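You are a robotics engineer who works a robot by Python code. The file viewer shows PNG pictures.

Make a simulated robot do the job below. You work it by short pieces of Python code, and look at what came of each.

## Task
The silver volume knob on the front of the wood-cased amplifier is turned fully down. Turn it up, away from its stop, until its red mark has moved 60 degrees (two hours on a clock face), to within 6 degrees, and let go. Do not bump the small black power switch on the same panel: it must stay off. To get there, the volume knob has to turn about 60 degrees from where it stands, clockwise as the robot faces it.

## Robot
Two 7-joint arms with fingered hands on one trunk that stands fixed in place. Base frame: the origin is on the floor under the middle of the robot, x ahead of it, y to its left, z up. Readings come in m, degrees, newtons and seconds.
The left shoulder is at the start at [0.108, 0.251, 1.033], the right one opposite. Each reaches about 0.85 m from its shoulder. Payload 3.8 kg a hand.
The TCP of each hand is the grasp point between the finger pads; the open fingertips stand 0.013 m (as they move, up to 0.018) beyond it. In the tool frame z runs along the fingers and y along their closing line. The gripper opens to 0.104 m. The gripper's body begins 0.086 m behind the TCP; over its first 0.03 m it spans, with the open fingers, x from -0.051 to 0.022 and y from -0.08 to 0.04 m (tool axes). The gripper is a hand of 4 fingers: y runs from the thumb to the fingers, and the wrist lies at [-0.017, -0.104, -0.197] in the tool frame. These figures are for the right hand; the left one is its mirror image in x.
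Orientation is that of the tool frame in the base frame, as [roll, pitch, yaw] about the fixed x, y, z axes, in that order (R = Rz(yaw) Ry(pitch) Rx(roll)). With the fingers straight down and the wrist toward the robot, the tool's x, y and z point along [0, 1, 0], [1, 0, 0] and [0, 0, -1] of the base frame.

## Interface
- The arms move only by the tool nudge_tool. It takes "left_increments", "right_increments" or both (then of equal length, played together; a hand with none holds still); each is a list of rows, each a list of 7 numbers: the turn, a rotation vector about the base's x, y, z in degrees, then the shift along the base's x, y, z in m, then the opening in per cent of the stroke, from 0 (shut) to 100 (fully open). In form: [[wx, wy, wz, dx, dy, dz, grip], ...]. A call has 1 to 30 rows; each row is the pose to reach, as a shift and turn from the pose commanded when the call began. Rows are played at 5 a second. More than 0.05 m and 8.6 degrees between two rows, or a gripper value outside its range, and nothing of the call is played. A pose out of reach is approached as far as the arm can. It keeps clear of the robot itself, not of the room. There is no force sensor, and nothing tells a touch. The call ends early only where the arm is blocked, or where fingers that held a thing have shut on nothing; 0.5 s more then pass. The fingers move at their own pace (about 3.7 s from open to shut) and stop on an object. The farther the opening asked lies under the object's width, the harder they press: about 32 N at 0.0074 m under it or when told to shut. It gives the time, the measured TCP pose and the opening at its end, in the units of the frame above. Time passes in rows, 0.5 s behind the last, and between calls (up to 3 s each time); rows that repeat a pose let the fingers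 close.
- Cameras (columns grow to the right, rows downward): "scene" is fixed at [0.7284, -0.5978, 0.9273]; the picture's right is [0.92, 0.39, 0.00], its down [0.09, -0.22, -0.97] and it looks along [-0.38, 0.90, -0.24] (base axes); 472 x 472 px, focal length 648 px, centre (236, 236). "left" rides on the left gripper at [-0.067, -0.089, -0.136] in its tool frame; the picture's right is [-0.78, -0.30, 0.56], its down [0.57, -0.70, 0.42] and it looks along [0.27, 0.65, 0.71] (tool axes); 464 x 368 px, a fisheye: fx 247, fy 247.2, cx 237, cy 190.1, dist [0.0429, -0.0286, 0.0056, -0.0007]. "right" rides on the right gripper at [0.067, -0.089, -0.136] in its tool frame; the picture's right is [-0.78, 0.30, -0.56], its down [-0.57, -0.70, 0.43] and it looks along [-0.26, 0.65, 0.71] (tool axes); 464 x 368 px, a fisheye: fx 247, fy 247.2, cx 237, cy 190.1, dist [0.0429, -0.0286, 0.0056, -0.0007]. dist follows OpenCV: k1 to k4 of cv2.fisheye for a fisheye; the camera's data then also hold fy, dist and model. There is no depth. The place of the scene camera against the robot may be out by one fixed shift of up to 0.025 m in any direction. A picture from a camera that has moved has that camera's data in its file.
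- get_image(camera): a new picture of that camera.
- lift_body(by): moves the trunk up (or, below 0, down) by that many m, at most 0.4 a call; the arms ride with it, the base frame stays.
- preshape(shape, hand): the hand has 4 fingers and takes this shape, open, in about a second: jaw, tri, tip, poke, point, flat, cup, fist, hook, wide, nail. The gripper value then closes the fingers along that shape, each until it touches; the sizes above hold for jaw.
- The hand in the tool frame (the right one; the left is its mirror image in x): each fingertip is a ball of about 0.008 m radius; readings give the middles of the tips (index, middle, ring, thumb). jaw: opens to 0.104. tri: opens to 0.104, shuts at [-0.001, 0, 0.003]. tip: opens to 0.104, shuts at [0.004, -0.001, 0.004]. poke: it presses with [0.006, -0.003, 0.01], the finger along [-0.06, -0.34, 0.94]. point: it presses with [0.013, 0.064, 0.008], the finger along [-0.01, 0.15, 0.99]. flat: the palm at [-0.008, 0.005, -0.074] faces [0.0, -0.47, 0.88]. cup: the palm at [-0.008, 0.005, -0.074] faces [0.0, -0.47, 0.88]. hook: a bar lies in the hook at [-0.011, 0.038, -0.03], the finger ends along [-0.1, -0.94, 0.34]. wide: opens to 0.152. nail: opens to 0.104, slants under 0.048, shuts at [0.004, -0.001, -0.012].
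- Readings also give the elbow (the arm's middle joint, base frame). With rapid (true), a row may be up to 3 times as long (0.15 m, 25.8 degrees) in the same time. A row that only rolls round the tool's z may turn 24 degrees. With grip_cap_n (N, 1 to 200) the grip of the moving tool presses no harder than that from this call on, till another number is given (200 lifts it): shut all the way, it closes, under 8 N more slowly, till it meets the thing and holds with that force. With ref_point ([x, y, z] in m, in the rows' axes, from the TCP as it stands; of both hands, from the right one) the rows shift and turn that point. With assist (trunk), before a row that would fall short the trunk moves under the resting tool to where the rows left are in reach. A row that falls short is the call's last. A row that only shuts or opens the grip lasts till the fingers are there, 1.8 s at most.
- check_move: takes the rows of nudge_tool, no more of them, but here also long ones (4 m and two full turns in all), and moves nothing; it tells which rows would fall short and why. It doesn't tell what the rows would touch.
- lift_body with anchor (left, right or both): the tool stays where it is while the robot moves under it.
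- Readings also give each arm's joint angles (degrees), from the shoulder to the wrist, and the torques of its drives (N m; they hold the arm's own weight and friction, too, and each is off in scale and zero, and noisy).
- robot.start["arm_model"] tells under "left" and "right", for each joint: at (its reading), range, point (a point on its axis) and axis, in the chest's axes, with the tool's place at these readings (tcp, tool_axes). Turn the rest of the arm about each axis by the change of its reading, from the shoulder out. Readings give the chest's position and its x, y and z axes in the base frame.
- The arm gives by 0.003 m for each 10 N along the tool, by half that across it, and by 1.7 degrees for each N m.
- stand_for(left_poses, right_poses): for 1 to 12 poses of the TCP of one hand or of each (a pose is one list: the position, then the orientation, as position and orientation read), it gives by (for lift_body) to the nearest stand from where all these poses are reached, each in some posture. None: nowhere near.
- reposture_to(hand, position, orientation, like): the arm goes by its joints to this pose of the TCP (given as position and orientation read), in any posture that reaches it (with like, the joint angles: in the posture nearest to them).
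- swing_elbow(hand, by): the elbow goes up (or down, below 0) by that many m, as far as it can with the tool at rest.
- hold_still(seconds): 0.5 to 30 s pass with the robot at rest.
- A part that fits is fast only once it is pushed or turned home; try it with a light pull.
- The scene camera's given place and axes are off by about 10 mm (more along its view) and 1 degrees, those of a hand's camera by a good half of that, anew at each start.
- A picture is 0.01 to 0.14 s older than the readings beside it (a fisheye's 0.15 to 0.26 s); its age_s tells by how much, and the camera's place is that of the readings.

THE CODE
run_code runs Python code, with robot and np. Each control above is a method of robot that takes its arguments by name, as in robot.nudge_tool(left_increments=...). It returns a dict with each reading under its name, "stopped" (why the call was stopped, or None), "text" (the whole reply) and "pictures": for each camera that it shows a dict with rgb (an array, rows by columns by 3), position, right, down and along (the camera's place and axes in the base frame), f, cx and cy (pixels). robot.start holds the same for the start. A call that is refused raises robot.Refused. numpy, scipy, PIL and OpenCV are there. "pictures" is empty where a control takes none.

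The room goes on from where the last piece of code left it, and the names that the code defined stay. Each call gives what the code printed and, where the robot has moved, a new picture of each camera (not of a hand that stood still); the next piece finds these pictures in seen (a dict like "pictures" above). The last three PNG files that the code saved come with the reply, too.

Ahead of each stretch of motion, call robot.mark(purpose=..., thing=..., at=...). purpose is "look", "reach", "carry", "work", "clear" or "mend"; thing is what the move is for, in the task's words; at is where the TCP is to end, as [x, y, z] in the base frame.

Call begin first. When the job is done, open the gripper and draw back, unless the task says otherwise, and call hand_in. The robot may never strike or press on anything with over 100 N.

Request:
begin()

```text
The code runs in /workdir/runs/start0.
clock: 0.0
left_position: [0.5415, 0.254, 0.8307]
left_orientation: [-180.0, 0.1, 90.1]
left_grip_width: 0.1035
left_shape: jaw
left_fingertips: [[-0.012, 0.0584, 0.0031], [0.0109, 0.0593, 0.0039], [0.0353, 0.0605, 0.0001], [0.0008, -0.0594, 0.0007]]
left_joint angles: [46.8, 31.7, -16.5, 129.7, 30.9, -111.9, 33.9]
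left_joint torques: [11.46, 3.54, 3.52, 3.24, -0.37, 0.67, 0.12]
left_elbow: [0.2838, 0.4143, 0.8162]
right_position: [0.5518, -0.2034, 0.845]
right_orientation: [-179.9, 0.2, 90.0]
right_grip_width: 0.1037
right_shape: jaw
right_fingertips: [[0.0115, 0.0597, 0.0032], [-0.0113, 0.0597, 0.0037], [-0.0352, 0.0585, -0.0002], [-0.0002, -0.0592, 0.0002]]
right_joint angles: [69.3, 46.4, -46.8, 127.4, -134.9, 99.6, -121.5]
right_joint torques: [11.68, 3.55, 5.47, 1.47, -0.61, -0.45, 0.06]
right_elbow: [0.3145, -0.4694, 0.9139]
trunk travel left (down, up): [-0.187, 0.569]
chest position: [0.0998, 0.006, 1.0354]
chest axes: [[0.9691, -0.0013, -0.2468], [-0.0002, 1.0, -0.0061], [0.2468, 0.006, 0.969]]
at 0 s; pictures: scene, right, left
```

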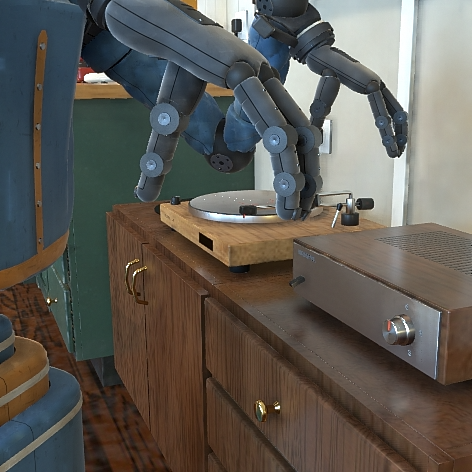

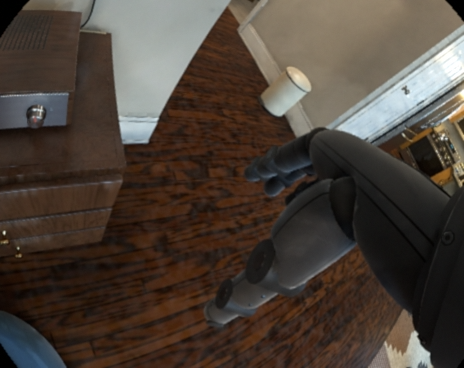

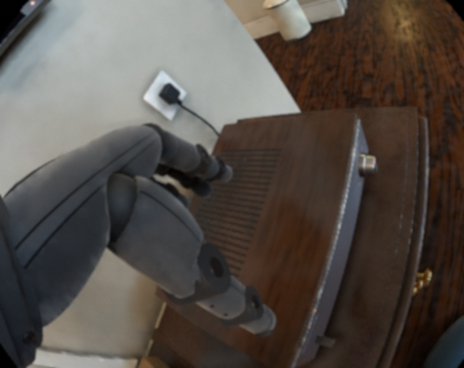

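```python
import cv2, numpy as np
from PIL import Image
P=robot.start['pictures']
for k,v in P.items():
    print(k,{a:b for a,b in v.items() if a!='rgb'})
print(robot.start.keys())
print(robot.start['arm_model'])
def crop(img,x0,y0,x1,y1,s,name):
    im=cv2.resize(img[y0:y1,x0:x1],None,fx=s,fy=s,interpolation=cv2.INTER_CUBIC)
    Image.fromarray(im).save(name)
crop(P['scene']['rgb'],360,290,450,380,10,'a.png')
crop(P['right']['rgb'],0,80,80,150,11,'b.png')
crop(P['left']['rgb'],330,130,400,200,12,'c.png')
```

```text
scene {'position': array([ 0.7284, -0.5978,  0.9273]), 'right': array([0.9224, 0.3862, 0.    ]), 'down': array([ 0.0915, -0.2185, -0.9715]), 'along': array([-0.3752,  0.8962, -0.2369]), 'f': 648.4, 'cx': 236.0, 'cy': 236.0, 'age_s': 0.023}
right {'position': array([ 0.4612, -0.1353,  0.9806]), 'right': array([ 0.2961, -0.7741,  0.5595]), 'down': array([-0.7012, -0.574 , -0.4229]), 'along': array([ 0.6485, -0.2671, -0.7128]), 'f': 247.0, 'cx': 237.0, 'cy': 190.1, 'fy': 247.2, 'dist': array([ 0.0429, -0.0286,  0.0056, -0.0007]), 'model': 'fisheye', 'age_s': 0.218}
left {'position': array([0.4534, 0.1885, 0.9668]), 'right': array([-0.2961, -0.7761, -0.5567]), 'down': array([-0.7023,  0.572 , -0.424 ]), 'along': array([ 0.6475,  0.2654, -0.7144]), 'f': 247.0, 'cx': 237.0, 'cy': 190.1, 'fy': 247.2, 'dist': array([ 0.0429, -0.0286,  0.0056, -0.0007]), 'model': 'fisheye', 'age_s': 0.167}
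dict_keys(['stopped', 'text', 'clock', 'left_position', 'left_orientation', 'left_grip_width', 'left_shape', 'left_fingertips', 'left_joint angles', 'left_joint torques', 'left_elbow', 'right_position', 'right_orientation', 'right_grip_width', 'right_shape', 'right_fingertips', 'right_joint angles', 'right_joint torques', 'right_elbow', 'trunk travel left (down, up)', 'chest position', 'chest axes', 'pictures', 'arm_model'])
{'left': {'at': [46.77, 31.7, -16.46, 129.74, 30.89, -111.87, 33.92], 'range': [[-66.0, 170.0], [-23.0, 147.0], [-147.0, 147.0], [2.0, 144.0], [-164.0, 164.0], [-115.0, 115.0], [-172.0, 172.0]], 'point': [[0.009, 0.1753, -0.0007], [0.0089, 0.2443, -0.0002], [0.0694, 0.2956, -0.0557], [0.2329, 0.4079, -0.1672], [0.2791, 0.3653, -0.0897], [0.3164, 0.2588, 0.0783], [0.3596, 0.2594, 0.0444]], 'axis': [[0.0015, -1.0, -0.0059], [0.6772, -0.0033, 0.7358], [-0.6252, -0.5298, 0.5731], [0.1801, -0.8124, -0.5546], [-0.1843, 0.526, -0.8303], [-0.3415, -0.8264, -0.4478], [-0.7866, -0.0095, 0.6174]], 'slides': [False, False, False, False, False, False, False], 'tcp': [0.4678, 0.2443, -0.085], 'tool_axes': [[-0.0037, 0.9999, 0.0106], [0.9665, 0.0009, 0.2567], [0.2567, 0.0112, -0.9664]]}, 'right': {'at': [69.29, 46.38, -46.81, 127.43, -134.9, 99.56, -121.51], 'range': [[-66.0, 170.0], [-23.0, 147.0], [-147.0, 147.0], [2.0, 144.0], [-164.0, 164.0], [-115.0, 115.0], [-172.0, 172.0]], 'point': [[0.0095, -0.188, -0.0028], [0.0097, -0.257, -0.0032], [0.0724, -0.3268, -0.0266], [0.2405, -0.4748, -0.0673], [0.2865, -0.403, -0.0156], [0.324, -0.2337, 0.0887], [0.3673, -0.2333, 0.0547]], 'axis': [[0.0015, -1.0, -0.0059], [-0.3438, 0.0051, -0.939], [0.6489, -0.7215, -0.2415], [-0.2139, -0.4776, 0.8522], [0.1854, 0.8367, 0.5154], [-0.5283, 0.5271, -0.6656], [0.7863, 0.0079, -0.6178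]], 'slides': [False, False, False, False, False, False, False], 'tcp': [0.4753, -0.215, -0.0744], 'tool_axes': [[-0.003, 1.0, 0.009], [0.9666, 0.0006, 0.2561], [0.2561, 0.0095, -0.9666]]}}
at 0 s; pictures: a.png, b.png, c.png
```

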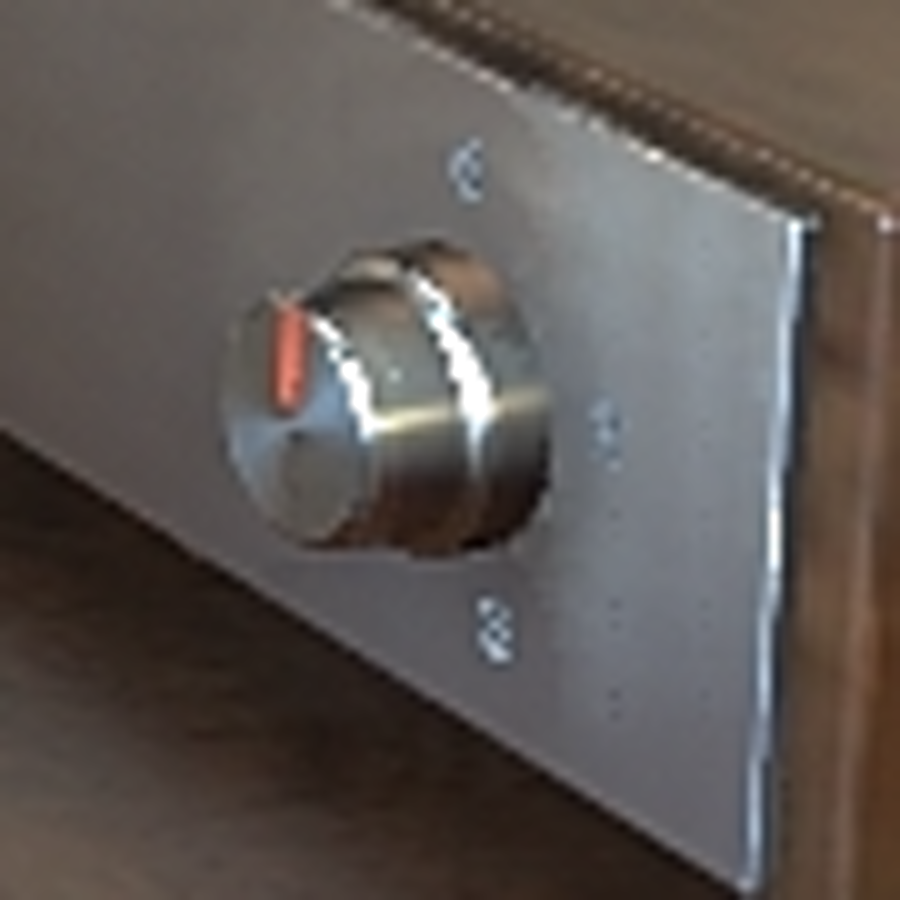

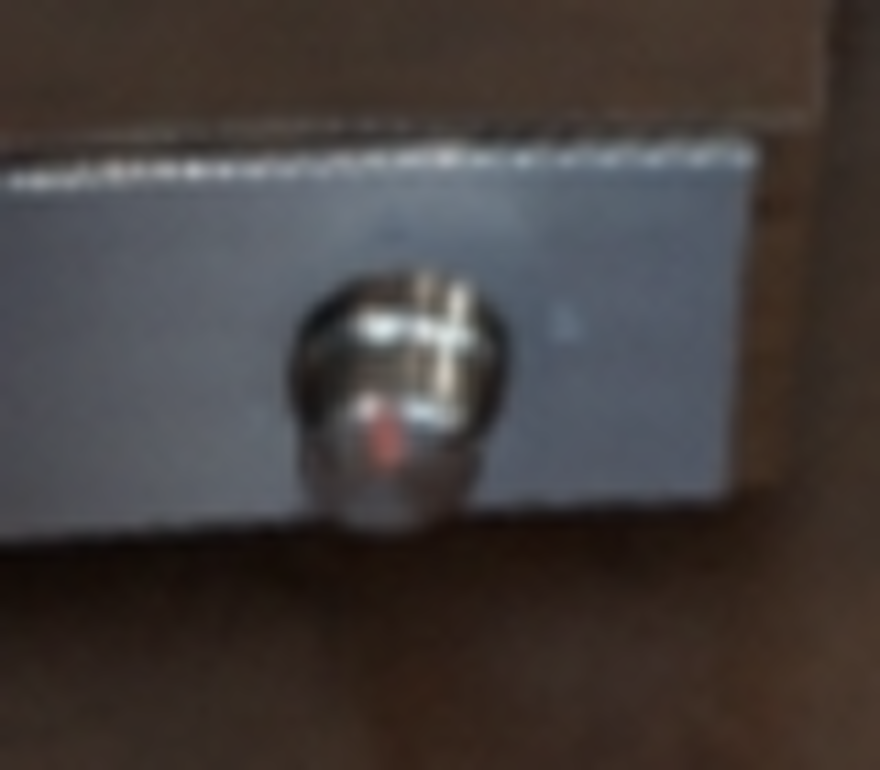

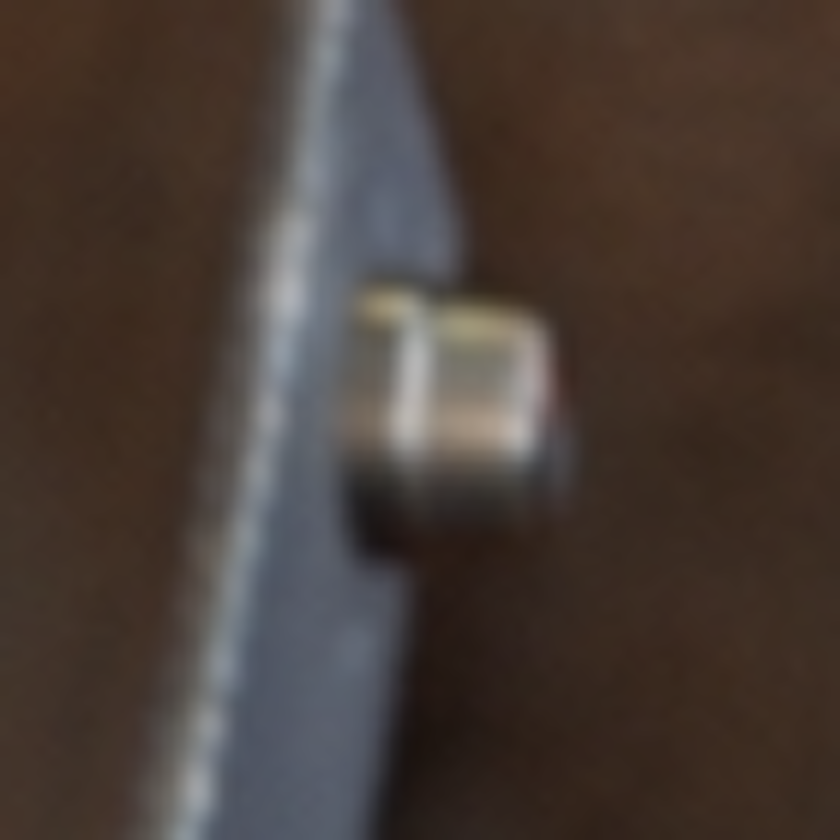

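```python
def ray(c,u,v):
    if 'dist' in c:
        K=np.array([[c['f'],0,c['cx']],[0,c['fy'],c['cy']],[0,0,1]])
        p=cv2.fisheye.undistortPoints(np.array([[[u,v]]],float),K,np.array(c['dist'],float))[0,0]
    else: p=[(u-c['cx'])/c['f'],(v-c['cy'])/c['f']]
    d=p[0]*c['right']+p[1]*c['down']+c['along']
    return c['position'],d/np.linalg.norm(d)
def proj(c,X):
    X=np.atleast_2d(X)-c['position']
    q=np.stack([X@c['right'],X@c['down'],X@c['along']],1)
    if 'dist' in c:
        r=np.hypot(q[:,0],q[:,1]);th=np.arctan2(r,q[:,2]);k=c['dist']
        td=th*(1+k[0]*th**2+k[1]*th**4+k[2]*th**6+k[3]*th**8)
        return np.stack([c['cx']+c['f']*td*q[:,0]/r,c['cy']+c['fy']*td*q[:,1]/r],1)
    return np.stack([c['cx']+c['f']*q[:,0]/q[:,2],c['cy']+c['f']*q[:,1]/q[:,2]],1)
def tri(rs):
    A=np.zeros((3,3));b=np.zeros(3)
    for o,d in rs:
        M=np.eye(3)-np.outer(d,d);A+=M;b+=M@o
    X=np.linalg.solve(A,b)
    return X.round(4),[round(float(np.linalg.norm(np.cross(X-o,d))),4) for o,d in rs]
def px(x0,y0,s,u,v): return (x0+(u+.5)/s-.5,y0+(v+.5)/s-.5)
S=lambda u,v:ray(P['scene'],*px(360,290,10,u,v))
R_=lambda u,v:ray(P['right'],*px(0,80,11,u,v))
L=lambda u,v:ray(P['left'],*px(330,130,12,u,v))
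print('face',tri([S(297,420),R_(390,470),L(550,425)]), tri([R_(390,470),L(550,425)]),tri([S(297,420),R_(390,470)]))
print('red',tri([S(290,355),R_(384,440),L(548,390)]))
print('TR',tri([S(797,222),R_(752,152),ray(P['left'],359,119)]),tri([R_(752,152),ray(P['left'],359,119)]))
print('BR',tri([S(752,888),R_(730,495),L(465,240)]),tri([R_(730,495),L(465,240)]))
crop(P['scene']['rgb'],270,210,472,400,5,'a.png')
crop(P['right']['rgb'],0,0,180,270,4,'b.png')
crop(P['left']['rgb'],200,90,464,368,4,'c.png')
```

```text
face (array([0.6266, 0.0941, 0.6471]), [0.0052, 0.0076, 0.0054]) (array([0.6345, 0.0954, 0.6323]), [0.0015, 0.0015]) (array([0.6253, 0.0808, 0.6564]), [0.0013, 0.0013])
red (array([0.6258, 0.0936, 0.655 ]), [0.0052, 0.0075, 0.0053])
TR (array([0.6805, 0.0736, 0.6858]), [0.0052, 0.0074, 0.0056]) (array([0.6907, 0.0743, 0.6728]), [0.0011, 0.0011])
BR (array([0.6801, 0.0733, 0.6093]), [0.0053, 0.0087, 0.0066]) (array([0.6908, 0.0739, 0.5913]), [0.0028, 0.0028])
at 0 s; pictures: a.png, b.png, c.png
```

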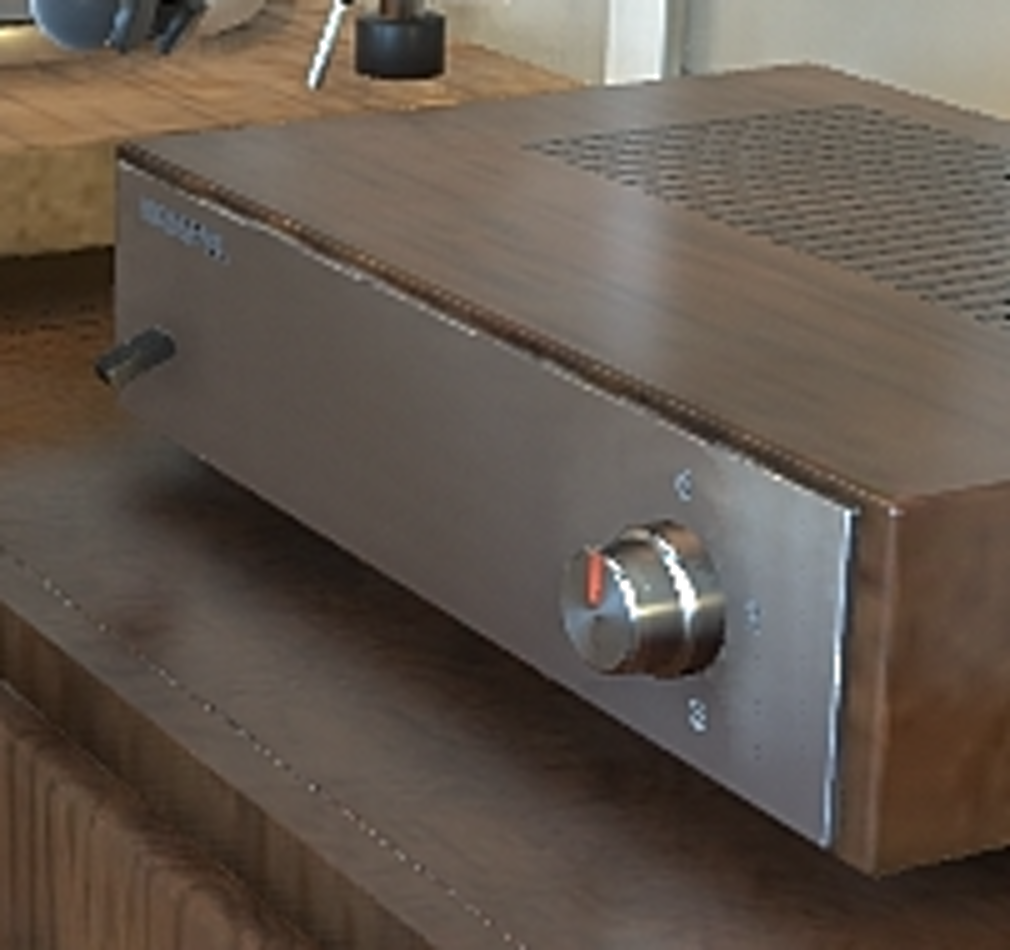

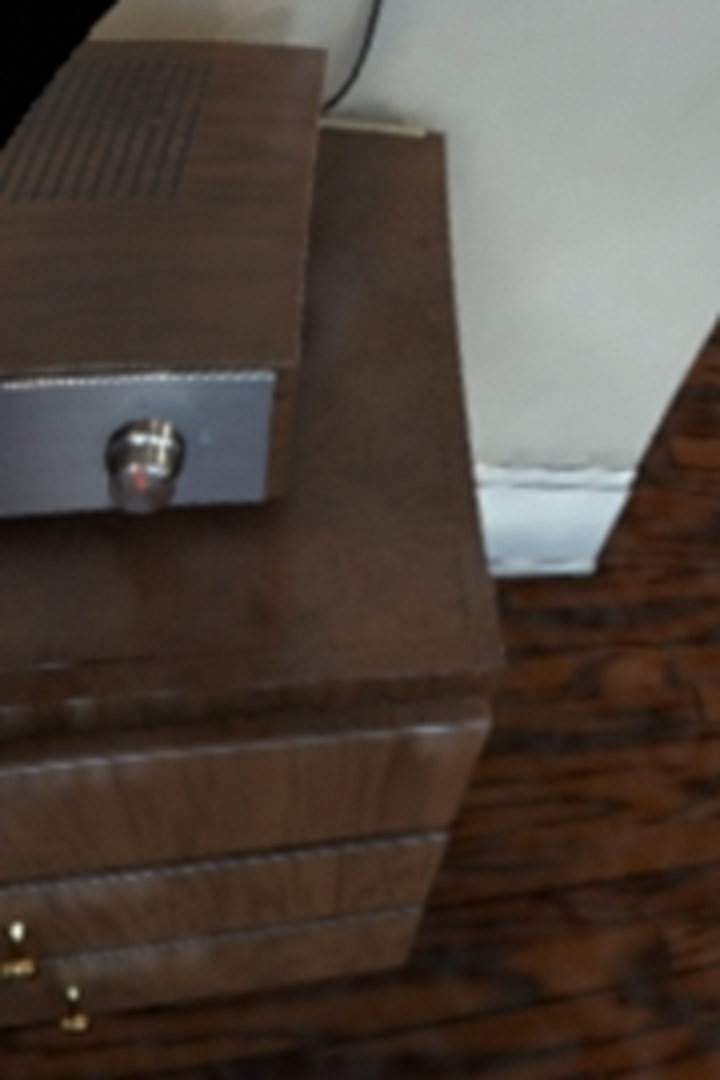

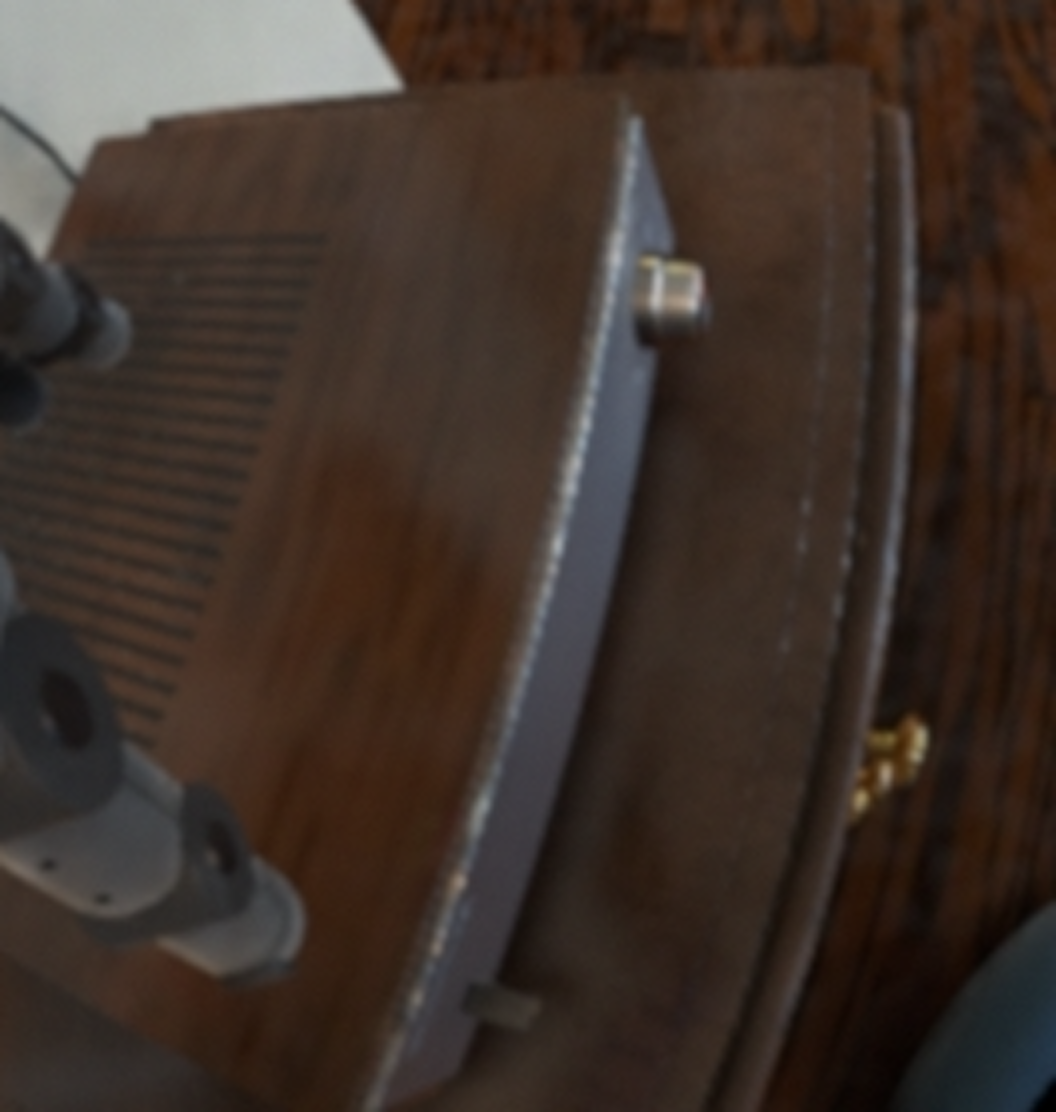

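```python
S2=lambda u,v:ray(P['scene'],*px(270,210,5,u,v))
R2=lambda u,v:ray(P['right'],*px(0,0,4,u,v))
L2=lambda u,v:ray(P['left'],*px(200,90,4,u,v))
def hdir(a,b):
    n=np.cross(a[1],b[1]);d=np.cross(n,[0,0,1]);d/=np.linalg.norm(d)
    return np.degrees(np.arctan2(d[1],d[0]))%180
def onz(r,z): return (r[0]+r[1]*(z-r[0][2])/r[1][2]).round(4)
print('scene top',hdir(S2(122,162),S2(850,512)),'bottom',hdir(S2(200,457),S2(828,848)))
print('right top',hdir(R2(2,386),R2(272,375)),'bottom',hdir(R2(2,516),R2(265,500)))
print('left top',hdir(L2(636,120),L2(375,1100)),'bottom',hdir(L2(674,240),L2(500,960)))
print('right side',hdir(R2(298,362),R2(325,50)))
print('board right',hdir(R2(0,775),R2(487,722)),'board left',hdir(L2(900,115),L2(760,1100)))
print('board corner',tri([R2(503,665),L2(866,68)]))
print('drawer corner',tri([R2(487,722),L2(902,112)]))
print('switch',tri([S2(103,372),L2(535,1015)]))
print('knob base',tri([R_(400,365),L(360,425)]))
for nm,c,a,b,X in [('scene front',P['scene'],S(290,295),S(305,545),0),('scene skirt',P['scene'],S(430,240),S(450,560),0),('right front',P['right'],R_(300,470),R_(480,465),0),('right skirt',P['right'],R_(290,370),R_(510,360),0),('left front',P['left'],L(500,305),L(490,525),0),('left skirt',P['left'],L(390,280),L(380,560),0)]:
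    print(nm,np.arccos(a[1]@b[1])*np.linalg.norm(np.array([.635,.098,.64])-c['position']))
```

```text
scene top 135.72079219305866 bottom 135.82223115552796
right top 136.00973577426112 bottom 135.6921034462614
left top 135.17514527523696 bottom 135.1564395253661
right side 45.61821552814689
board right 135.92710772490707 board left 136.0101926611708
board corner (array([ 0.7055, -0.0646,  0.5814]), [0.0016, 0.0016])
drawer corner (array([ 0.6886, -0.0724,  0.5579]), [0.0022, 0.0022])
switch (array([0.4499, 0.2735, 0.6323]), [0.0002, 0.0002])
knob base (array([0.6523, 0.1132, 0.628 ]), [0.0006, 0.0006])
scene front 0.02787729540392225
scene skirt 0.0355321752741007
right front 0.028441201236493276
right skirt 0.0346379599412449
left front 0.02693309573780528
left skirt 0.034510565993885245
at 0 s; pictures: none, as the robot has not moved
```

```python
from scipy.spatial.transform import Rotation as Rot
st=robot.start
def pose(r,h='right'): return np.array(r[h+'_position']),Rot.from_euler('xyz',r[h+'_orientation'],degrees=True).as_matrix()
def tips(r,h='right'):
    p,R=pose(r,h);return p+np.array(r[h+'_fingertips'])@R.T
def overlay(c,box,s,name,balls=(),lines=(),rad=0.008):
    x0,y0,x1,y1=box
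    im=cv2.resize(c['rgb'][y0:y1,x0:x1],None,fx=s,fy=s,interpolation=cv2.INTER_CUBIC).copy()
    im=(255*(im/255.)**0.7).astype(np.uint8)
    f=lambda uv:((uv-np.array([x0,y0])+.5)*s-.5)
    for X in balls:
        uv=proj(c,X)[0];d=X-c['position'];e1=np.cross(d,[0,0,1.]);e1/=np.linalg.norm(e1);e2=np.cross(d,e1);e2/=np.linalg.norm(e2)
        t=np.linspace(0,2*np.pi,40)[:,None]
        cv2.polylines(im,[f(proj(c,X+rad*(np.cos(t)*e1+np.sin(t)*e2))).round().astype(np.int32)],True,(0,255,0),1,cv2.LINE_AA)
    for Ln in lines: cv2.polylines(im,[f(proj(c,Ln)).round().astype(np.int32)],False,(0,255,255),1,cv2.LINE_AA)
    Image.fromarray(im).save(name)
overlay(P['scene'],(120,100,430,240),5,'a.png',list(tips(st))+list(tips(st,'left')))
overlay(P['right'],(180,130,340,340),5,'b.png',list(tips(st)))
overlay(P['left'],(140,130,300,350),5,'c.png',list(tips(st,'left')))
hd=np.radians(45.7);n=np.array([np.cos(hd),np.sin(hd),0]);up=np.array([0,0,1.]);lf=np.cross(up,n)
def Rgrasp(phi,a):
    B=np.stack([lf,up,n],1)
    return Rot.from_rotvec(n*np.radians(phi)).as_matrix()@B@Rot.from_euler('y',-a,degrees=True).as_matrix()
Rg=Rgrasp(40,20);print(Rg, Rgrasp(90,20))
F=np.array([0.632,0.094,0.636]);G=F+0.006*n
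eul=lambda R:list(Rot.from_matrix(R).as_euler('xyz',degrees=True))
print(robot.stand_for(right_poses=[list(G-0.06*n+0.02*up)+eul(Rg),list(G)+eul(Rg),list(G)+eul(Rgrasp(70,20)),list(G)+eul(Rgrasp(105,20))])['text'])
p0,R0=pose(st)
row=lambda p,R,g,p0,R0:[float(x) for x in list(Rot.from_matrix(R@R0.T).as_rotvec(degrees=True))+list(p-p0)+[g]]
rows=[row(G-0.06*n+0.02*up,Rg,50,p0,R0),row(G,Rg,50,p0,R0),row(G,Rgrasp(70,20),50,p0,R0),row(G,Rgrasp(108,20),50,p0,R0),row(G-0.1*n+0.04*up,Rgrasp(100,20),50,p0,R0)]
print(np.round(rows,3))
print(robot.check_move(right_increments=rows))
```

```text
[[-0.27631668  0.46003842  0.84380907]
 [ 0.747533   -0.44893269  0.48954454]
 [ 0.60402277  0.76604444 -0.21984631]] [[ 2.38872096e-01  7.15692734e-01  6.56295690e-01]
 [ 2.44781331e-01 -6.98415285e-01  6.72531181e-01]
 [ 9.39692621e-01  1.11022302e-16 -3.42020143e-01]]
by: None
[[ 4.3647e+01 -6.4111e+01 -6.7900e+00  4.2000e-02  2.5900e-01 -1.8900e-01
   5.0000e+01]
 [ 4.3647e+01 -6.4111e+01 -6.7900e+00  8.4000e-02  3.0200e-01 -2.0900e-01
   5.0000e+01]
 [ 5.8204e+01 -4.2754e+01 -2.6177e+01  8.4000e-02  3.0200e-01 -2.0900e-01
   5.0000e+01]
 [ 7.2843e+01 -1.2211e+01 -4.9306e+01  8.4000e-02  3.0200e-01 -2.0900e-01
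   5.0000e+01]
 [ 7.0132e+01 -1.8954e+01 -4.4587e+01  1.5000e-02  2.3000e-01 -1.6900e-01
   5.0000e+01]]
{'stopped': None, 'text': 'right hand would fall short: row 1, 2, 3, 4, 5 (row 1: joint 5 at its end (1 is at the shoulder); short by 0.233 m and 56.0 degrees; another posture of the arm reaches the last pose; with assist the robot looks for a place from which the rows are in reach)\nright fingertips at the last pose, as now bent (base frame): [[0.612, -0.012, 0.676], [0.605, -0.015, 0.654], [0.593, -0.021, 0.633], [0.522, 0.067, 0.686]]', 'right hand would fall short': 'row 1, 2, 3, 4, 5 (row 1: joint 5 at its end (1 is at the shoulder); short by 0.233 m and 56.0 degrees; another posture of the arm reaches the last pose; with assist the robot looks for a place from which the rows are in reach)', 'right fingertips at the last pose, as now bent (base frame)': [[0.612, -0.012, 0.676], [0.605, -0.015, 0.654], [0.593, -0.021, 0.633], [0.522, 0.067, 0.686]], 'pictures': {}}
at 0 s; pictures: scene, a.png, b.png, c.png
```

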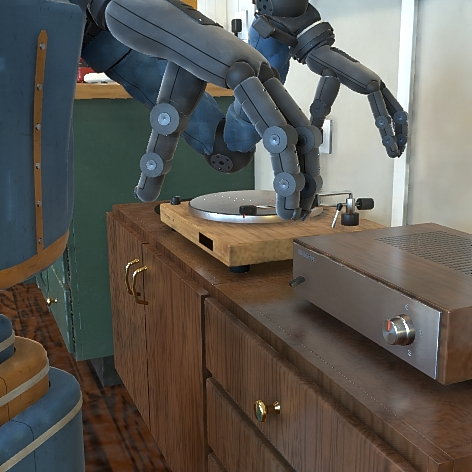

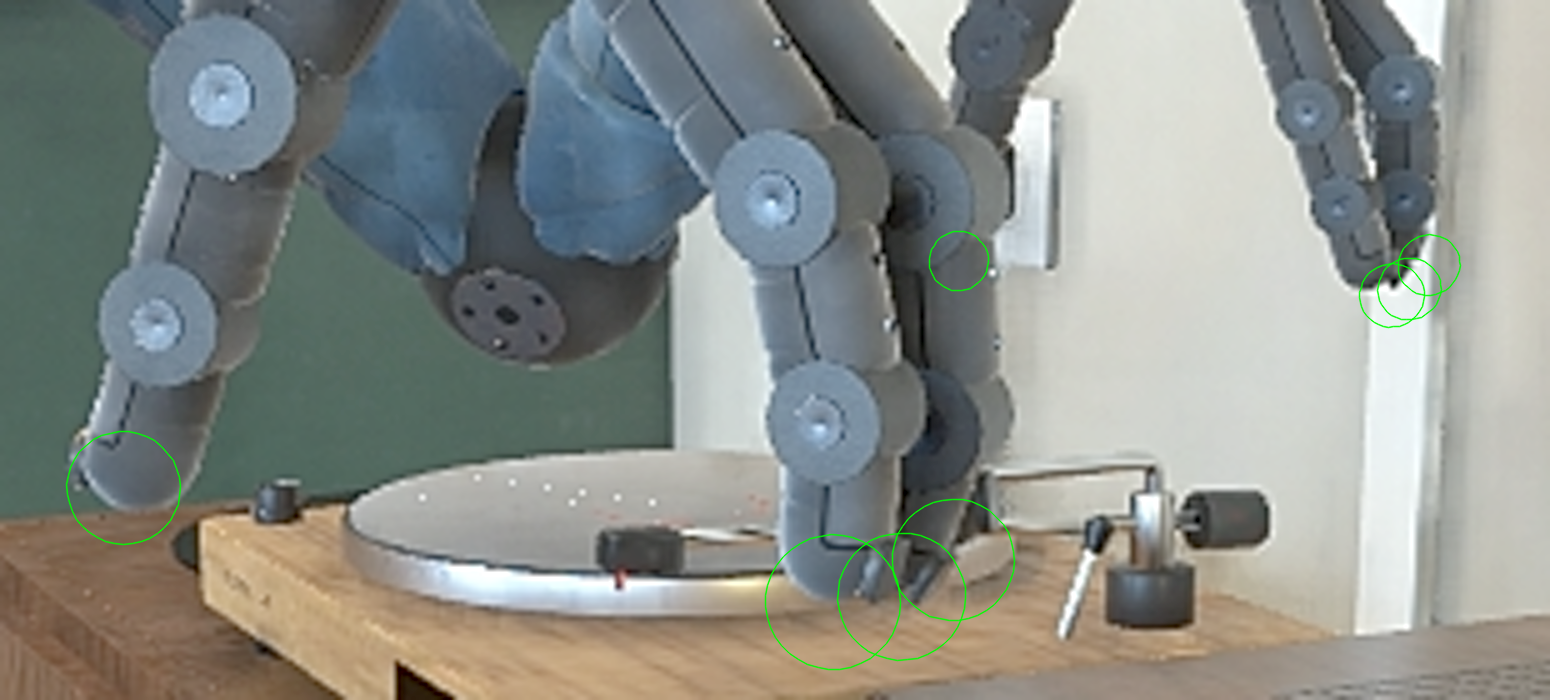

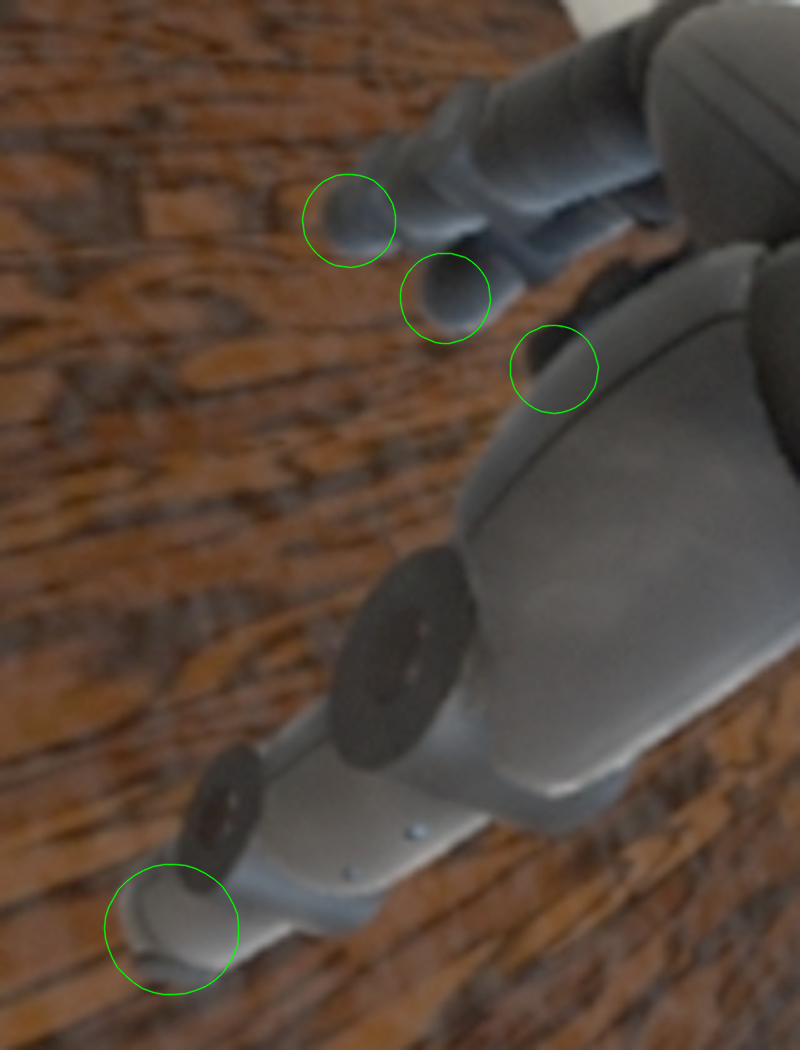

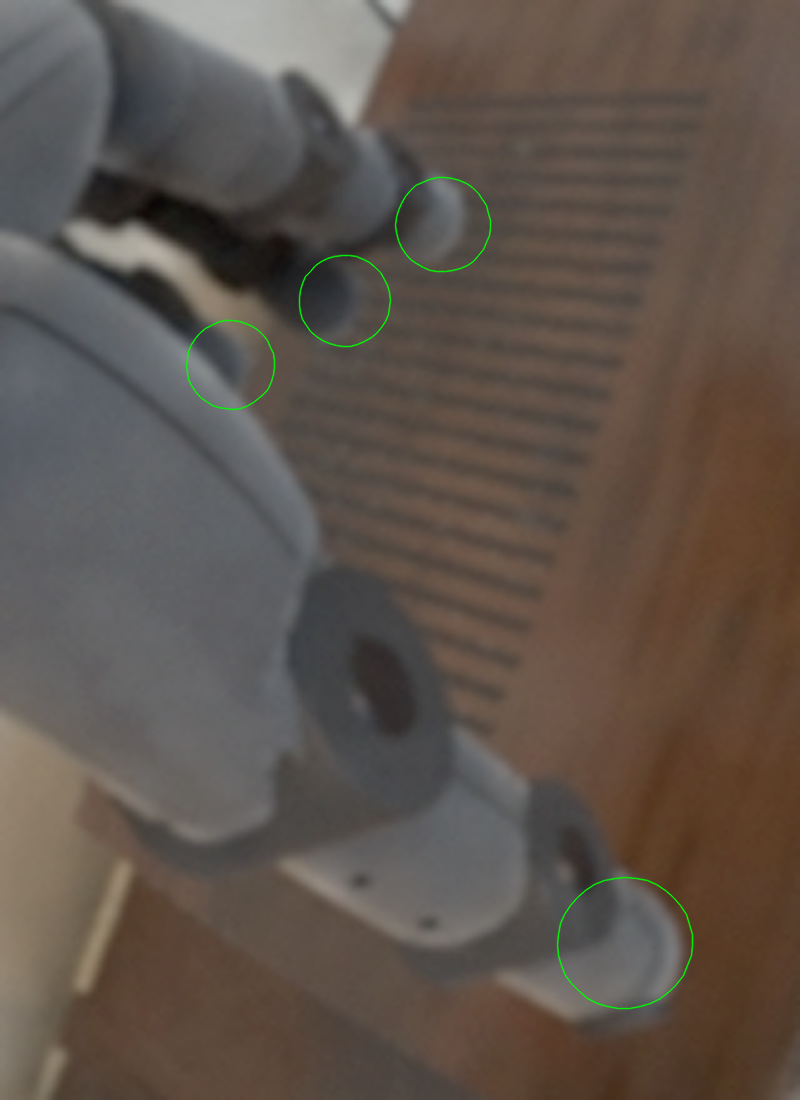

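```python
import time
t=time.time()
for a in (0,20,35):
    print('right a',a,[(phi,robot.stand_for(right_poses=[list(G)+eul(Rgrasp(phi,a))])['by']) for phi in range(0,360,30)])
for a in (0,20,35):
    print('left a',a,[(phi,robot.stand_for(left_poses=[list(G)+eul(Rgrasp(phi,-a))])['by']) for phi in range(0,360,30)])
print(time.time()-t)
```

```text
solution.py:74: UserWarning: Gimbal lock detected. Setting third angle to zero since it is not possible to uniquely determine all angles.
right a 0 [(0, -0.1), (30, -0.1), (60, None), (90, None), (120, -0.1), (150, -0.1), (180, -0.1), (210, -0.1), (240, -0.1), (270, -0.1), (300, -0.1), (330, -0.1)]
right a 20 [(0, -0.1), (30, -0.1), (60, 0.0), (90, -0.1), (120, -0.1), (150, -0.1), (180, -0.1), (210, -0.1), (240, -0.1), (270, -0.1), (300, -0.1), (330, -0.1)]
right a 35 [(0, -0.1), (30, -0.1), (60, -0.1), (90, -0.1), (120, -0.1), (150, -0.1), (180, -0.1), (210, -0.1), (240, -0.1), (270, None), (300, None), (330, None)]
left a 0 [(0, -0.1), (30, -0.1), (60, -0.1), (90, -0.1), (120, -0.1), (150, -0.1), (180, -0.1), (210, -0.1), (240, None), (270, None), (300, None), (330, None)]
left a 20 [(0, None), (30, None), (60, -0.1), (90, -0.1), (120, -0.1), (150, -0.1), (180, -0.1), (210, -0.1), (240, -0.1), (270, None), (300, None), (330, None)]
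left a 35 [(0, None), (30, None), (60, None), (90, -0.1), (120, -0.1), (150, -0.1), (180, 0.0), (210, -0.1), (240, -0.1), (270, None), (300, None), (330, None)]
9.442677021026611
at 0 s; pictures: scene
```

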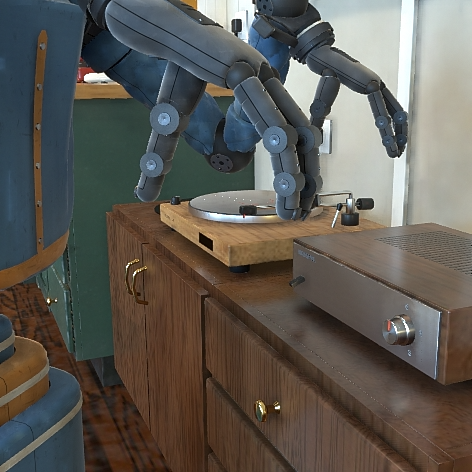

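```python
from scipy.optimize import least_squares
AM=st['arm_model']
def fk(q,cp,cR,h='right'):
    m=AM[h];R=np.eye(3);t=np.zeros(3);pts=[]
    for i in range(7):
        p=np.array(m['point'][i]);ax=np.array(m['axis'][i]);ax=ax/np.linalg.norm(ax)
        pts.append(R@p+t)
        Ri=Rot.from_rotvec(ax*np.radians(q[i]-m['at'][i])).as_matrix()
        t=t+R@(p-Ri@p);R=R@Ri
    return cp+cR@(R@np.array(m['tcp'])+t),cR@R@np.array(m['tool_axes']).T,cp+np.array(pts)@cR.T
cp0=np.array(st['chest position']);cR0=np.array(st['chest axes']).T
q0=np.array(st['right_joint angles'])
print(fk(q0,cp0,cR0))
rg=np.array(AM['right']['range'])
def ik(p,R,qi,cp,cR,h='right',w=1e-4):
    def f(q):
        a,b,_=fk(q,cp,cR,h)
        return np.r_[a-p,0.3*Rot.from_matrix(b@R.T).as_rotvec(),w*0.1*(q-qi)]
    s=least_squares(f,np.clip(qi,rg[:,0]+1.1,rg[:,1]-1.1),bounds=(rg[:,0]+1,rg[:,1]-1),max_nfev=60)
    return s.x,np.linalg.norm(s.fun[:6])
rng=np.random.default_rng(0)
np.set_printoptions(suppress=True,linewidth=150)
for dz in (-0.14,):
  for phi in (40,100):
    print(dz,phi)
    for k in range(14):
        qi=q0 if k==0 else rng.uniform(rg[:,0],rg[:,1])*np.array([.5,.5,.5,1,1,1,1])
        q,e=ik(G,Rgrasp(phi,20),qi,cp0+dz*up,cR0)
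        if e<2e-3: print(k,q.round(0),fk(q,cp0+dz*up,cR0)[2][3].round(2))
print(robot.check_move(left_increments=[[0,0,0,0,0,z,100] for z in (0.05,0.1,0.14,0.18)])['text'])
```

```text
(array([ 0.54220457, -0.2104657 ,  0.84733885]), array([[ 4.32520302e-04,  9.99940647e-01,  9.31924696e-03],
       [ 1.00005967e+00, -4.33036806e-04,  2.89004358e-03],
       [ 2.89648846e-03,  9.28765192e-03, -9.99903255e-01]]), array([[ 0.10835301, -0.18202915,  1.031489  ],
       [ 0.10846191, -0.25103181,  1.03147296],
       [ 0.16344973, -0.32107699,  0.99377318],
       [ 0.31631148, -0.46960198,  0.91381111],
       [ 0.37369211, -0.39759466,  0.95211356],
       [ 0.43587475, -0.22775938,  1.042879  ],
       [ 0.469432  , -0.22768418,  0.99923358]]))
-0.14 40
1 [ 53.   2. -79.  76. 108.  67. -37.] [ 0.32 -0.24  0.64]
4 [  24.  -16.  -34.   76. -123.  -31.  149.] [ 0.19 -0.14  0.6 ]
5 [ 21. -22. -27.  76.  40.  26. -21.] [ 0.17 -0.12  0.6 ]
11 [ 40.  -2. -61.  76. -88. -53. 140.] [ 0.26 -0.21  0.61]
12 [ 41.  -1. -63.  76. -86. -55. 140.] [ 0.27 -0.22  0.61]
13 [  21.  -22.  -27.   76. -139.  -26.  159.] [ 0.17 -0.12  0.6 ]
-0.14 100
0 [ 108.   -4. -129.   93. -163.   73.   33.] [ 0.43 -0.2   0.89]
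1 [ 36.  -9. -45.  93. -32. -60. 127.] [ 0.25 -0.18  0.61]
2 [ 37.  -8. -46.  93. 149.  61. -51.] [ 0.25 -0.19  0.61]
4 [ 34. -10. -42.  93. -33. -59. 125.] [ 0.24 -0.17  0.61]
5 [ 25. -22. -30.  93. -38. -50. 109.] [ 0.19 -0.12  0.61]
6 [ 38.  -7. -47.  93. -31. -62. 130.] [ 0.26 -0.19  0.61]
7 [ 32. -12. -40.  93. 146.  57. -58.] [ 0.23 -0.16  0.6 ]
9 [ 26. -21. -31.  93. 143.  50. -69.] [ 0.19 -0.12  0.61]
10 [ 25. -22. -30.  93. 142.  50. -71.] [ 0.19 -0.12  0.61]
11 [ 25. -22. -30.  93. -38. -50. 109.] [ 0.19 -0.12  0.61]
12 [ 42.  -3. -52.  93. -28. -65. 136.] [ 0.27 -0.21  0.62]
13 [ 108.   -4. -129.   93. -163.   73.   33.] [ 0.43 -0.2   0.89]
every row is in reach
left fingertips at the last pose, as now bent (base frame): [[0.599, 0.242, 1.008], [0.6, 0.265, 1.007], [0.6, 0.289, 1.011], [0.48, 0.254, 1.01]]
at 0 s; pictures: scene
```

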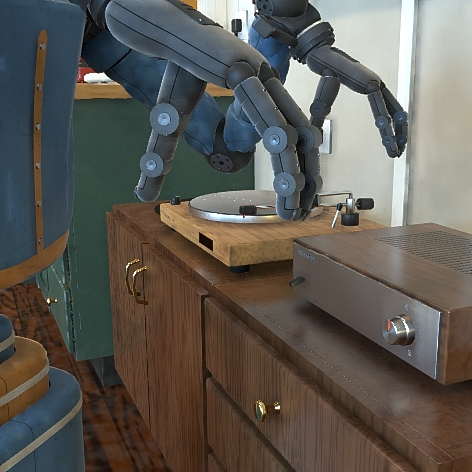

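```python
def test(h,phi,a,dz,st=st):
    p0,R0=pose(st,h);Gd=G+dz*up
    Rs=Rgrasp(phi,a)
    rows=[row(Gd-0.07*n+0.02*up,Rs,50,p0,R0),row(Gd,Rs,50,p0,R0),row(Gd,Rgrasp(phi+33,a),50,p0,R0),row(Gd,Rgrasp(phi+66,a),50,p0,R0),row(Gd-0.08*n+0.03*up,Rgrasp(phi+60,a),50,p0,R0)]
    r=robot.check_move(**{h+'_increments':rows})
    return r['text'].split('\n')[0][:125]
for a in (20,35,50,65):
    for phi in (0,30,60,90):
        print('right',a,phi,test('right',phi,a,0.14))
for a in (-15,0,15):
    for phi in (0,30,50,70,90,120):
        print('left',a,phi,test('left',phi,a,0.14))
```

```text
right 20 0 right hand would fall short: row 1, 2, 3, 4, 5 (row 1: joint 5 at its end (1 is at the shoulder); short by 0.192 m and 69.0 d
right 20 30 right hand would fall short: row 1, 2, 3, 4 (row 1: joint 5 at its end (1 is at the shoulder); short by 0.18 m and 55.0 degre
right 20 60 right hand would fall short: row 1, 2 (row 1: joint 5 at its end (1 is at the shoulder); short by 0.152 m and 44.0 degrees; a
right 20 90 every row is in reach
right 35 0 right hand would fall short: row 1, 2, 3, 4 (row 1: joint 3, 5 at its end (1 is at the shoulder); short by 0.169 m and 60.0 d
right 35 30 right hand would fall short: row 1, 2, 3 (row 1: joint 3, 5 at its end (1 is at the shoulder); short by 0.066 m and 19.0 degr
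right 35 60 every row is in reach
right 35 90 every row is in reach
right 50 0 right hand would fall short: row 1, 2, 3 (row 1: joint 3, 5, 6 at its end (1 is at the shoulder); short by 0.088 m and 32.0 d
right 50 30 right hand would fall short: row 1, 2 (row 1: joint 2, 3, 6 at its end (1 is at the shoulder); short by 0.015 m and 4.0 degre
right 50 60 every row is in reach
right 50 90 every row is in reach
right 65 0 right hand would fall short: row 1, 2, 3 (row 1: joint 3, 6 at its end (1 is at the shoulder); short by 0.087 m and 32.0 degr
right 65 30 right hand would fall short: row 1, 2, 3 (row 1: joint 2, 6 at its end (1 is at the shoulder); short by 0.026 m and 7.0 degre
right 65 60 every row is in reach
right 65 90 every row is in reach
left -15 0 left hand would fall short: row 1, 2 (row 1: the arm would meet the robot's body; short by 0.009 m and 5.0 degrees; another p
left -15 30 every row is in reach
left -15 50 every row is in reach
left -15 70 every row is in reach
left -15 90 every row is in reach
left -15 120 every row is in reach
left 0 0 every row is in reach
left 0 30 every row is in reach
left 0 50 every row is in reach
left 0 70 every row is in reach
left 0 90 every row is in reach
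left 0 120 every row is in reach
left 15 0 every row is in reach
left 15 30 every row is in reach
left 15 50 every row is in reach
left 15 70 every row is in reach
left 15 90 every row is in reach
left 15 120 every row is in reach
at 0 s; pictures: scene
```

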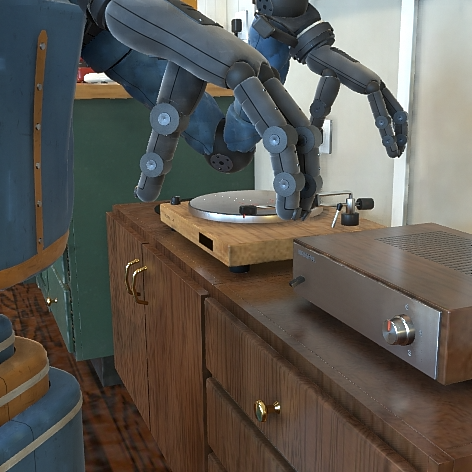

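```python
from scipy.spatial.transform import Slerp
for a in (25,35,45):
    for phi in (50,60,75):
        print('right',a,phi,test('right',phi,a,0.0))
for a in (0,10,18):
    for phi in (50,60,70,80,90):
        print('left',a,phi,test('left',phi,a,0.0))
cpc=cp0+np.array([0.0095,0.006,-0.004])
def sim(h,way,dz=0,N=10):
    p,R=pose(st,h);q=np.array(st[h+'_joint angles'])
    for (p1,R1) in way:
        sl=Slerp([0,1],Rot.from_matrix([R,R1]))
        for t in np.linspace(0,1,N+1)[1:]:
            q,e=ik(p+(p1-p)*t,sl(t).as_matrix(),q,cpc+dz*up,cR0,h)
        p,R=p1,R1
        pts=fk(q,cpc+dz*up,cR0,h)[2]
        print(h,q.round(0),round(e,4),'elbow',pts[3].round(2),'wrist',pts[5].round(2))
sim('left',[(G-0.07*n+0.03*up,Rgrasp(70,12)),(G,Rgrasp(70,12)),(G,Rgrasp(100,12)),(G,Rgrasp(132,12))])
sim('right',[(G-0.07*n+0.03*up,Rgrasp(60,35)),(G,Rgrasp(60,35)),(G,Rgrasp(90,35)),(G,Rgrasp(122,35))],-0.12)
```

```text
right 25 50 right hand would fall short: row 1, 2, 3, 4, 5 (row 1: joint 5 at its end (1 is at the shoulder); short by 0.219 m and 51.0 d
right 25 60 right hand would fall short: row 1, 2, 3, 5 (row 1: joint 5 at its end (1 is at the shoulder); short by 0.208 m and 47.0 degr
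right 25 75 right hand would fall short: row 1, 2, 3, 4, 5 (row 1: joint 5 at its end (1 is at the shoulder); short by 0.184 m and 43.0 d
right 35 50 right hand would fall short: row 1, 2, 3 (row 1: joint 3, 5 at its end (1 is at the shoulder); short by 0.16 m and 34.0 degre
right 35 60 right hand would fall short: row 1, 2 (row 1: joint 3, 5 at its end (1 is at the shoulder); short by 0.077 m and 16.0 degrees
right 35 75 every row is in reach
right 45 50 right hand would fall short: row 2 (row 2: joint 2, 3, 5 at its end (1 is at the shoulder); short by 0.026 m and 1.0 degrees;
right 45 60 every row is in reach
right 45 75 every row is in reach
left 0 50 every row is in reach
left 0 60 every row is in reach
left 0 70 every row is in reach
left 0 80 every row is in reach
left 0 90 every row is in reach
left 10 50 every row is in reach
left 10 60 every row is in reach
left 10 70 every row is in reach
left 10 80 every row is in reach
left 10 90 every row is in reach
left 18 50 every row is in reach
left 18 60 every row is in reach
left 18 70 every row is in reach
left 18 80 every row is in reach
left 18 90 every row is in reach
left [ 50.   9. -90.  84. -56. -89.  35.] 0.0 elbow [0.31 0.28 0.77] wrist [ 0.37 -0.    0.68]
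left [ 52.  13. -89.  76. -55. -81.  44.] 0.0 elbow [0.32 0.3  0.78] wrist [0.42 0.05 0.65]
left [ 57.  13. -87.  83. -31. -81.   9.] 0.0 elbow [0.34 0.3  0.79] wrist [0.44 0.03 0.71]
left [ 63.   6. -85.  76.  -8. -88. -21.] 0.0 elbow [0.36 0.26 0.82] wrist [ 0.48 -0.01  0.75]
right [ 109.   -9. -135.  106. -163.  106.    6.] 0.0 elbow [ 0.43 -0.17  0.92] wrist [0.37 0.02 0.7 ]
right [ 103.  -16. -136.   85. -163.   95.    2.] 0.0 elbow [ 0.42 -0.14  0.88] wrist [0.42 0.07 0.67]
right [ 105.   -3. -123.   93. -156.   78.    8.] 0.0 elbow [ 0.44 -0.2   0.9 ] wrist [0.44 0.05 0.73]
right [ 103.    9. -113.   94. -143.   55.    8.] 0.0 elbow [ 0.44 -0.27  0.89] wrist [0.49 0.   0.78]
at 0 s; pictures: scene
```

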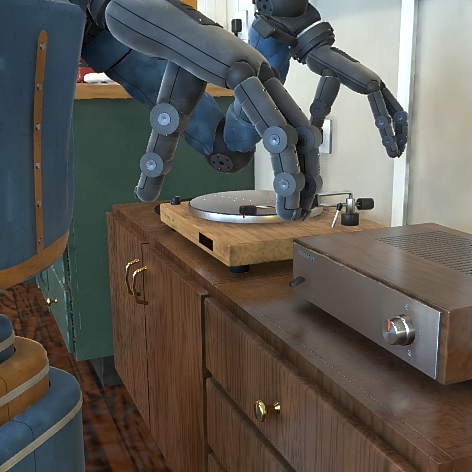

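```python
F=np.array([0.633,0.094,0.634]);G=F+0.005*n
A=12;PH=68
p0,R0=pose(st,'left');p1=G-0.06*n+0.015*up;R1=Rgrasp(PH,A)
c1=np.array([0.52,0.14,0.83]);c2=p1-0.06*n+0.05*up
N=20;sl=Slerp([0,1],Rot.from_matrix([R0,R1]))
hand=np.array([[x,y,z] for x in(-0.025,0.051) for y in(-0.069,0.075) for z in(0.012,-0.06,-0.129)]+[[-0.067,-0.089,-0.136]])
rows=[]
for i in range(1,N+1):
    t=i/N;s=0.3*t+0.7*(3*t*t-2*t**3)
    p=(1-s)**3*p0+3*(1-s)**2*s*c1+3*(1-s)*s*s*c2+s**3*p1;R=sl(s).as_matrix()
    rows.append(row(p,R,100-52*min(1,s*1.2),p0,R0))
    W=p+hand@R.T
    amp=np.hypot(np.maximum(0,0.505-W@n),np.maximum(0,W[:,2]-0.69)).min();brd=np.hypot(np.maximum(0,0.425-W@n),np.maximum(0,W[:,2]-0.585)).min()
    print(i,p.round(3),round(amp,3),round(brd,3))
rr=np.array(rows);print(np.linalg.norm(np.diff(rr[:,:3],axis=0),axis=1).max(),np.linalg.norm(np.diff(rr[:,3:6],axis=0),axis=1).max())
ck=robot.check_move(left_increments=rows)['text'];print(ck)
if ck.startswith('every row'):
    robot.mark(purpose='reach',thing='silver volume knob',at=[float(x) for x in G])
    r1=robot.nudge_tool(left_increments=rows);print(r1['text'])
```

```text
1 [0.54  0.247 0.831] 0.128 0.232
2 [0.539 0.237 0.83 ] 0.126 0.229
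3 [0.537 0.224 0.828] 0.123 0.224
4 [0.536 0.208 0.824] 0.119 0.216
5 [0.535 0.191 0.818] 0.115 0.207
6 [0.535 0.172 0.81 ] 0.111 0.195
7 [0.536 0.152 0.8  ] 0.104 0.181
8 [0.537 0.132 0.788] 0.096 0.164
9 [0.54  0.113 0.774] 0.086 0.147
10 [0.544 0.095 0.758] 0.077 0.129
11 [0.549 0.08  0.742] 0.069 0.111
12 [0.554 0.067 0.726] 0.063 0.093
13 [0.56  0.058 0.711] 0.06 0.076
14 [0.567 0.051 0.696] 0.056 0.06
15 [0.573 0.047 0.684] 0.051 0.046
16 [0.578 0.046 0.673] 0.047 0.035
17 [0.584 0.047 0.664] 0.042 0.027
18 [0.588 0.049 0.657] 0.037 0.02
19 [0.592 0.052 0.652] 0.032 0.016
20 [0.595 0.055 0.649] 0.028 0.013
5.5613590520170755 0.023877799583217917
every row is in reach
left fingertips at the last pose, as now bent (base frame): [[0.636, 0.013, 0.66], [0.634, 0.022, 0.681], [0.628, 0.03, 0.704], [0.554, 0.094, 0.627]]
clock: 5.2
left_position: [0.5925, 0.0552, 0.6491]
left_orientation: [117.5, -64.9, 105.9]
left_grip_width: 0.0499
left_shape: jaw
left_fingertips: [[-0.0099, 0.033, 0.0037], [0.0112, 0.0331, 0.0041], [0.0316, 0.0326, 0.0002], [0.0009, -0.0325, 0.0028]]
left_joint angles: [54.3, 8.4, -97.2, 79.5, -52.5, -91.7, 43.5]
left_joint torques: [11.0, -3.04, 3.97, 4.22, -1.16, -0.45, 0.1]
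left_elbow: [0.3171, 0.2676, 0.7857]
right_position: [0.5517, -0.2033, 0.8446]
right_orientation: [-179.9, 0.3, 90.1]
right_grip_width: 0.1037
right_shape: jaw
right_fingertips: [[0.0115, 0.0597, 0.0032], [-0.0113, 0.0597, 0.0037], [-0.0352, 0.0585, -0.0002], [-0.0002, -0.0592, 0.0002]]
right_joint angles: [69.4, 46.2, -47.0, 127.4, -135.0, 99.8, -121.5]
right_joint torques: [11.8, 3.55, 5.34, 1.47, -0.59, -0.37, 0.03]
right_elbow: [0.3149, -0.4683, 0.9146]
left joints allow a turn about the tool's z of: [150.0, -50.0]
trunk travel left (down, up): [-0.187, 0.569]
chest position: [0.1005, 0.0049, 1.0366]
chest axes: [[0.969, -0.0013, -0.247], [0.0, 1.0, -0.0054], [0.247, 0.0052, 0.969]]
at 5 s; pictures: scene, left
```

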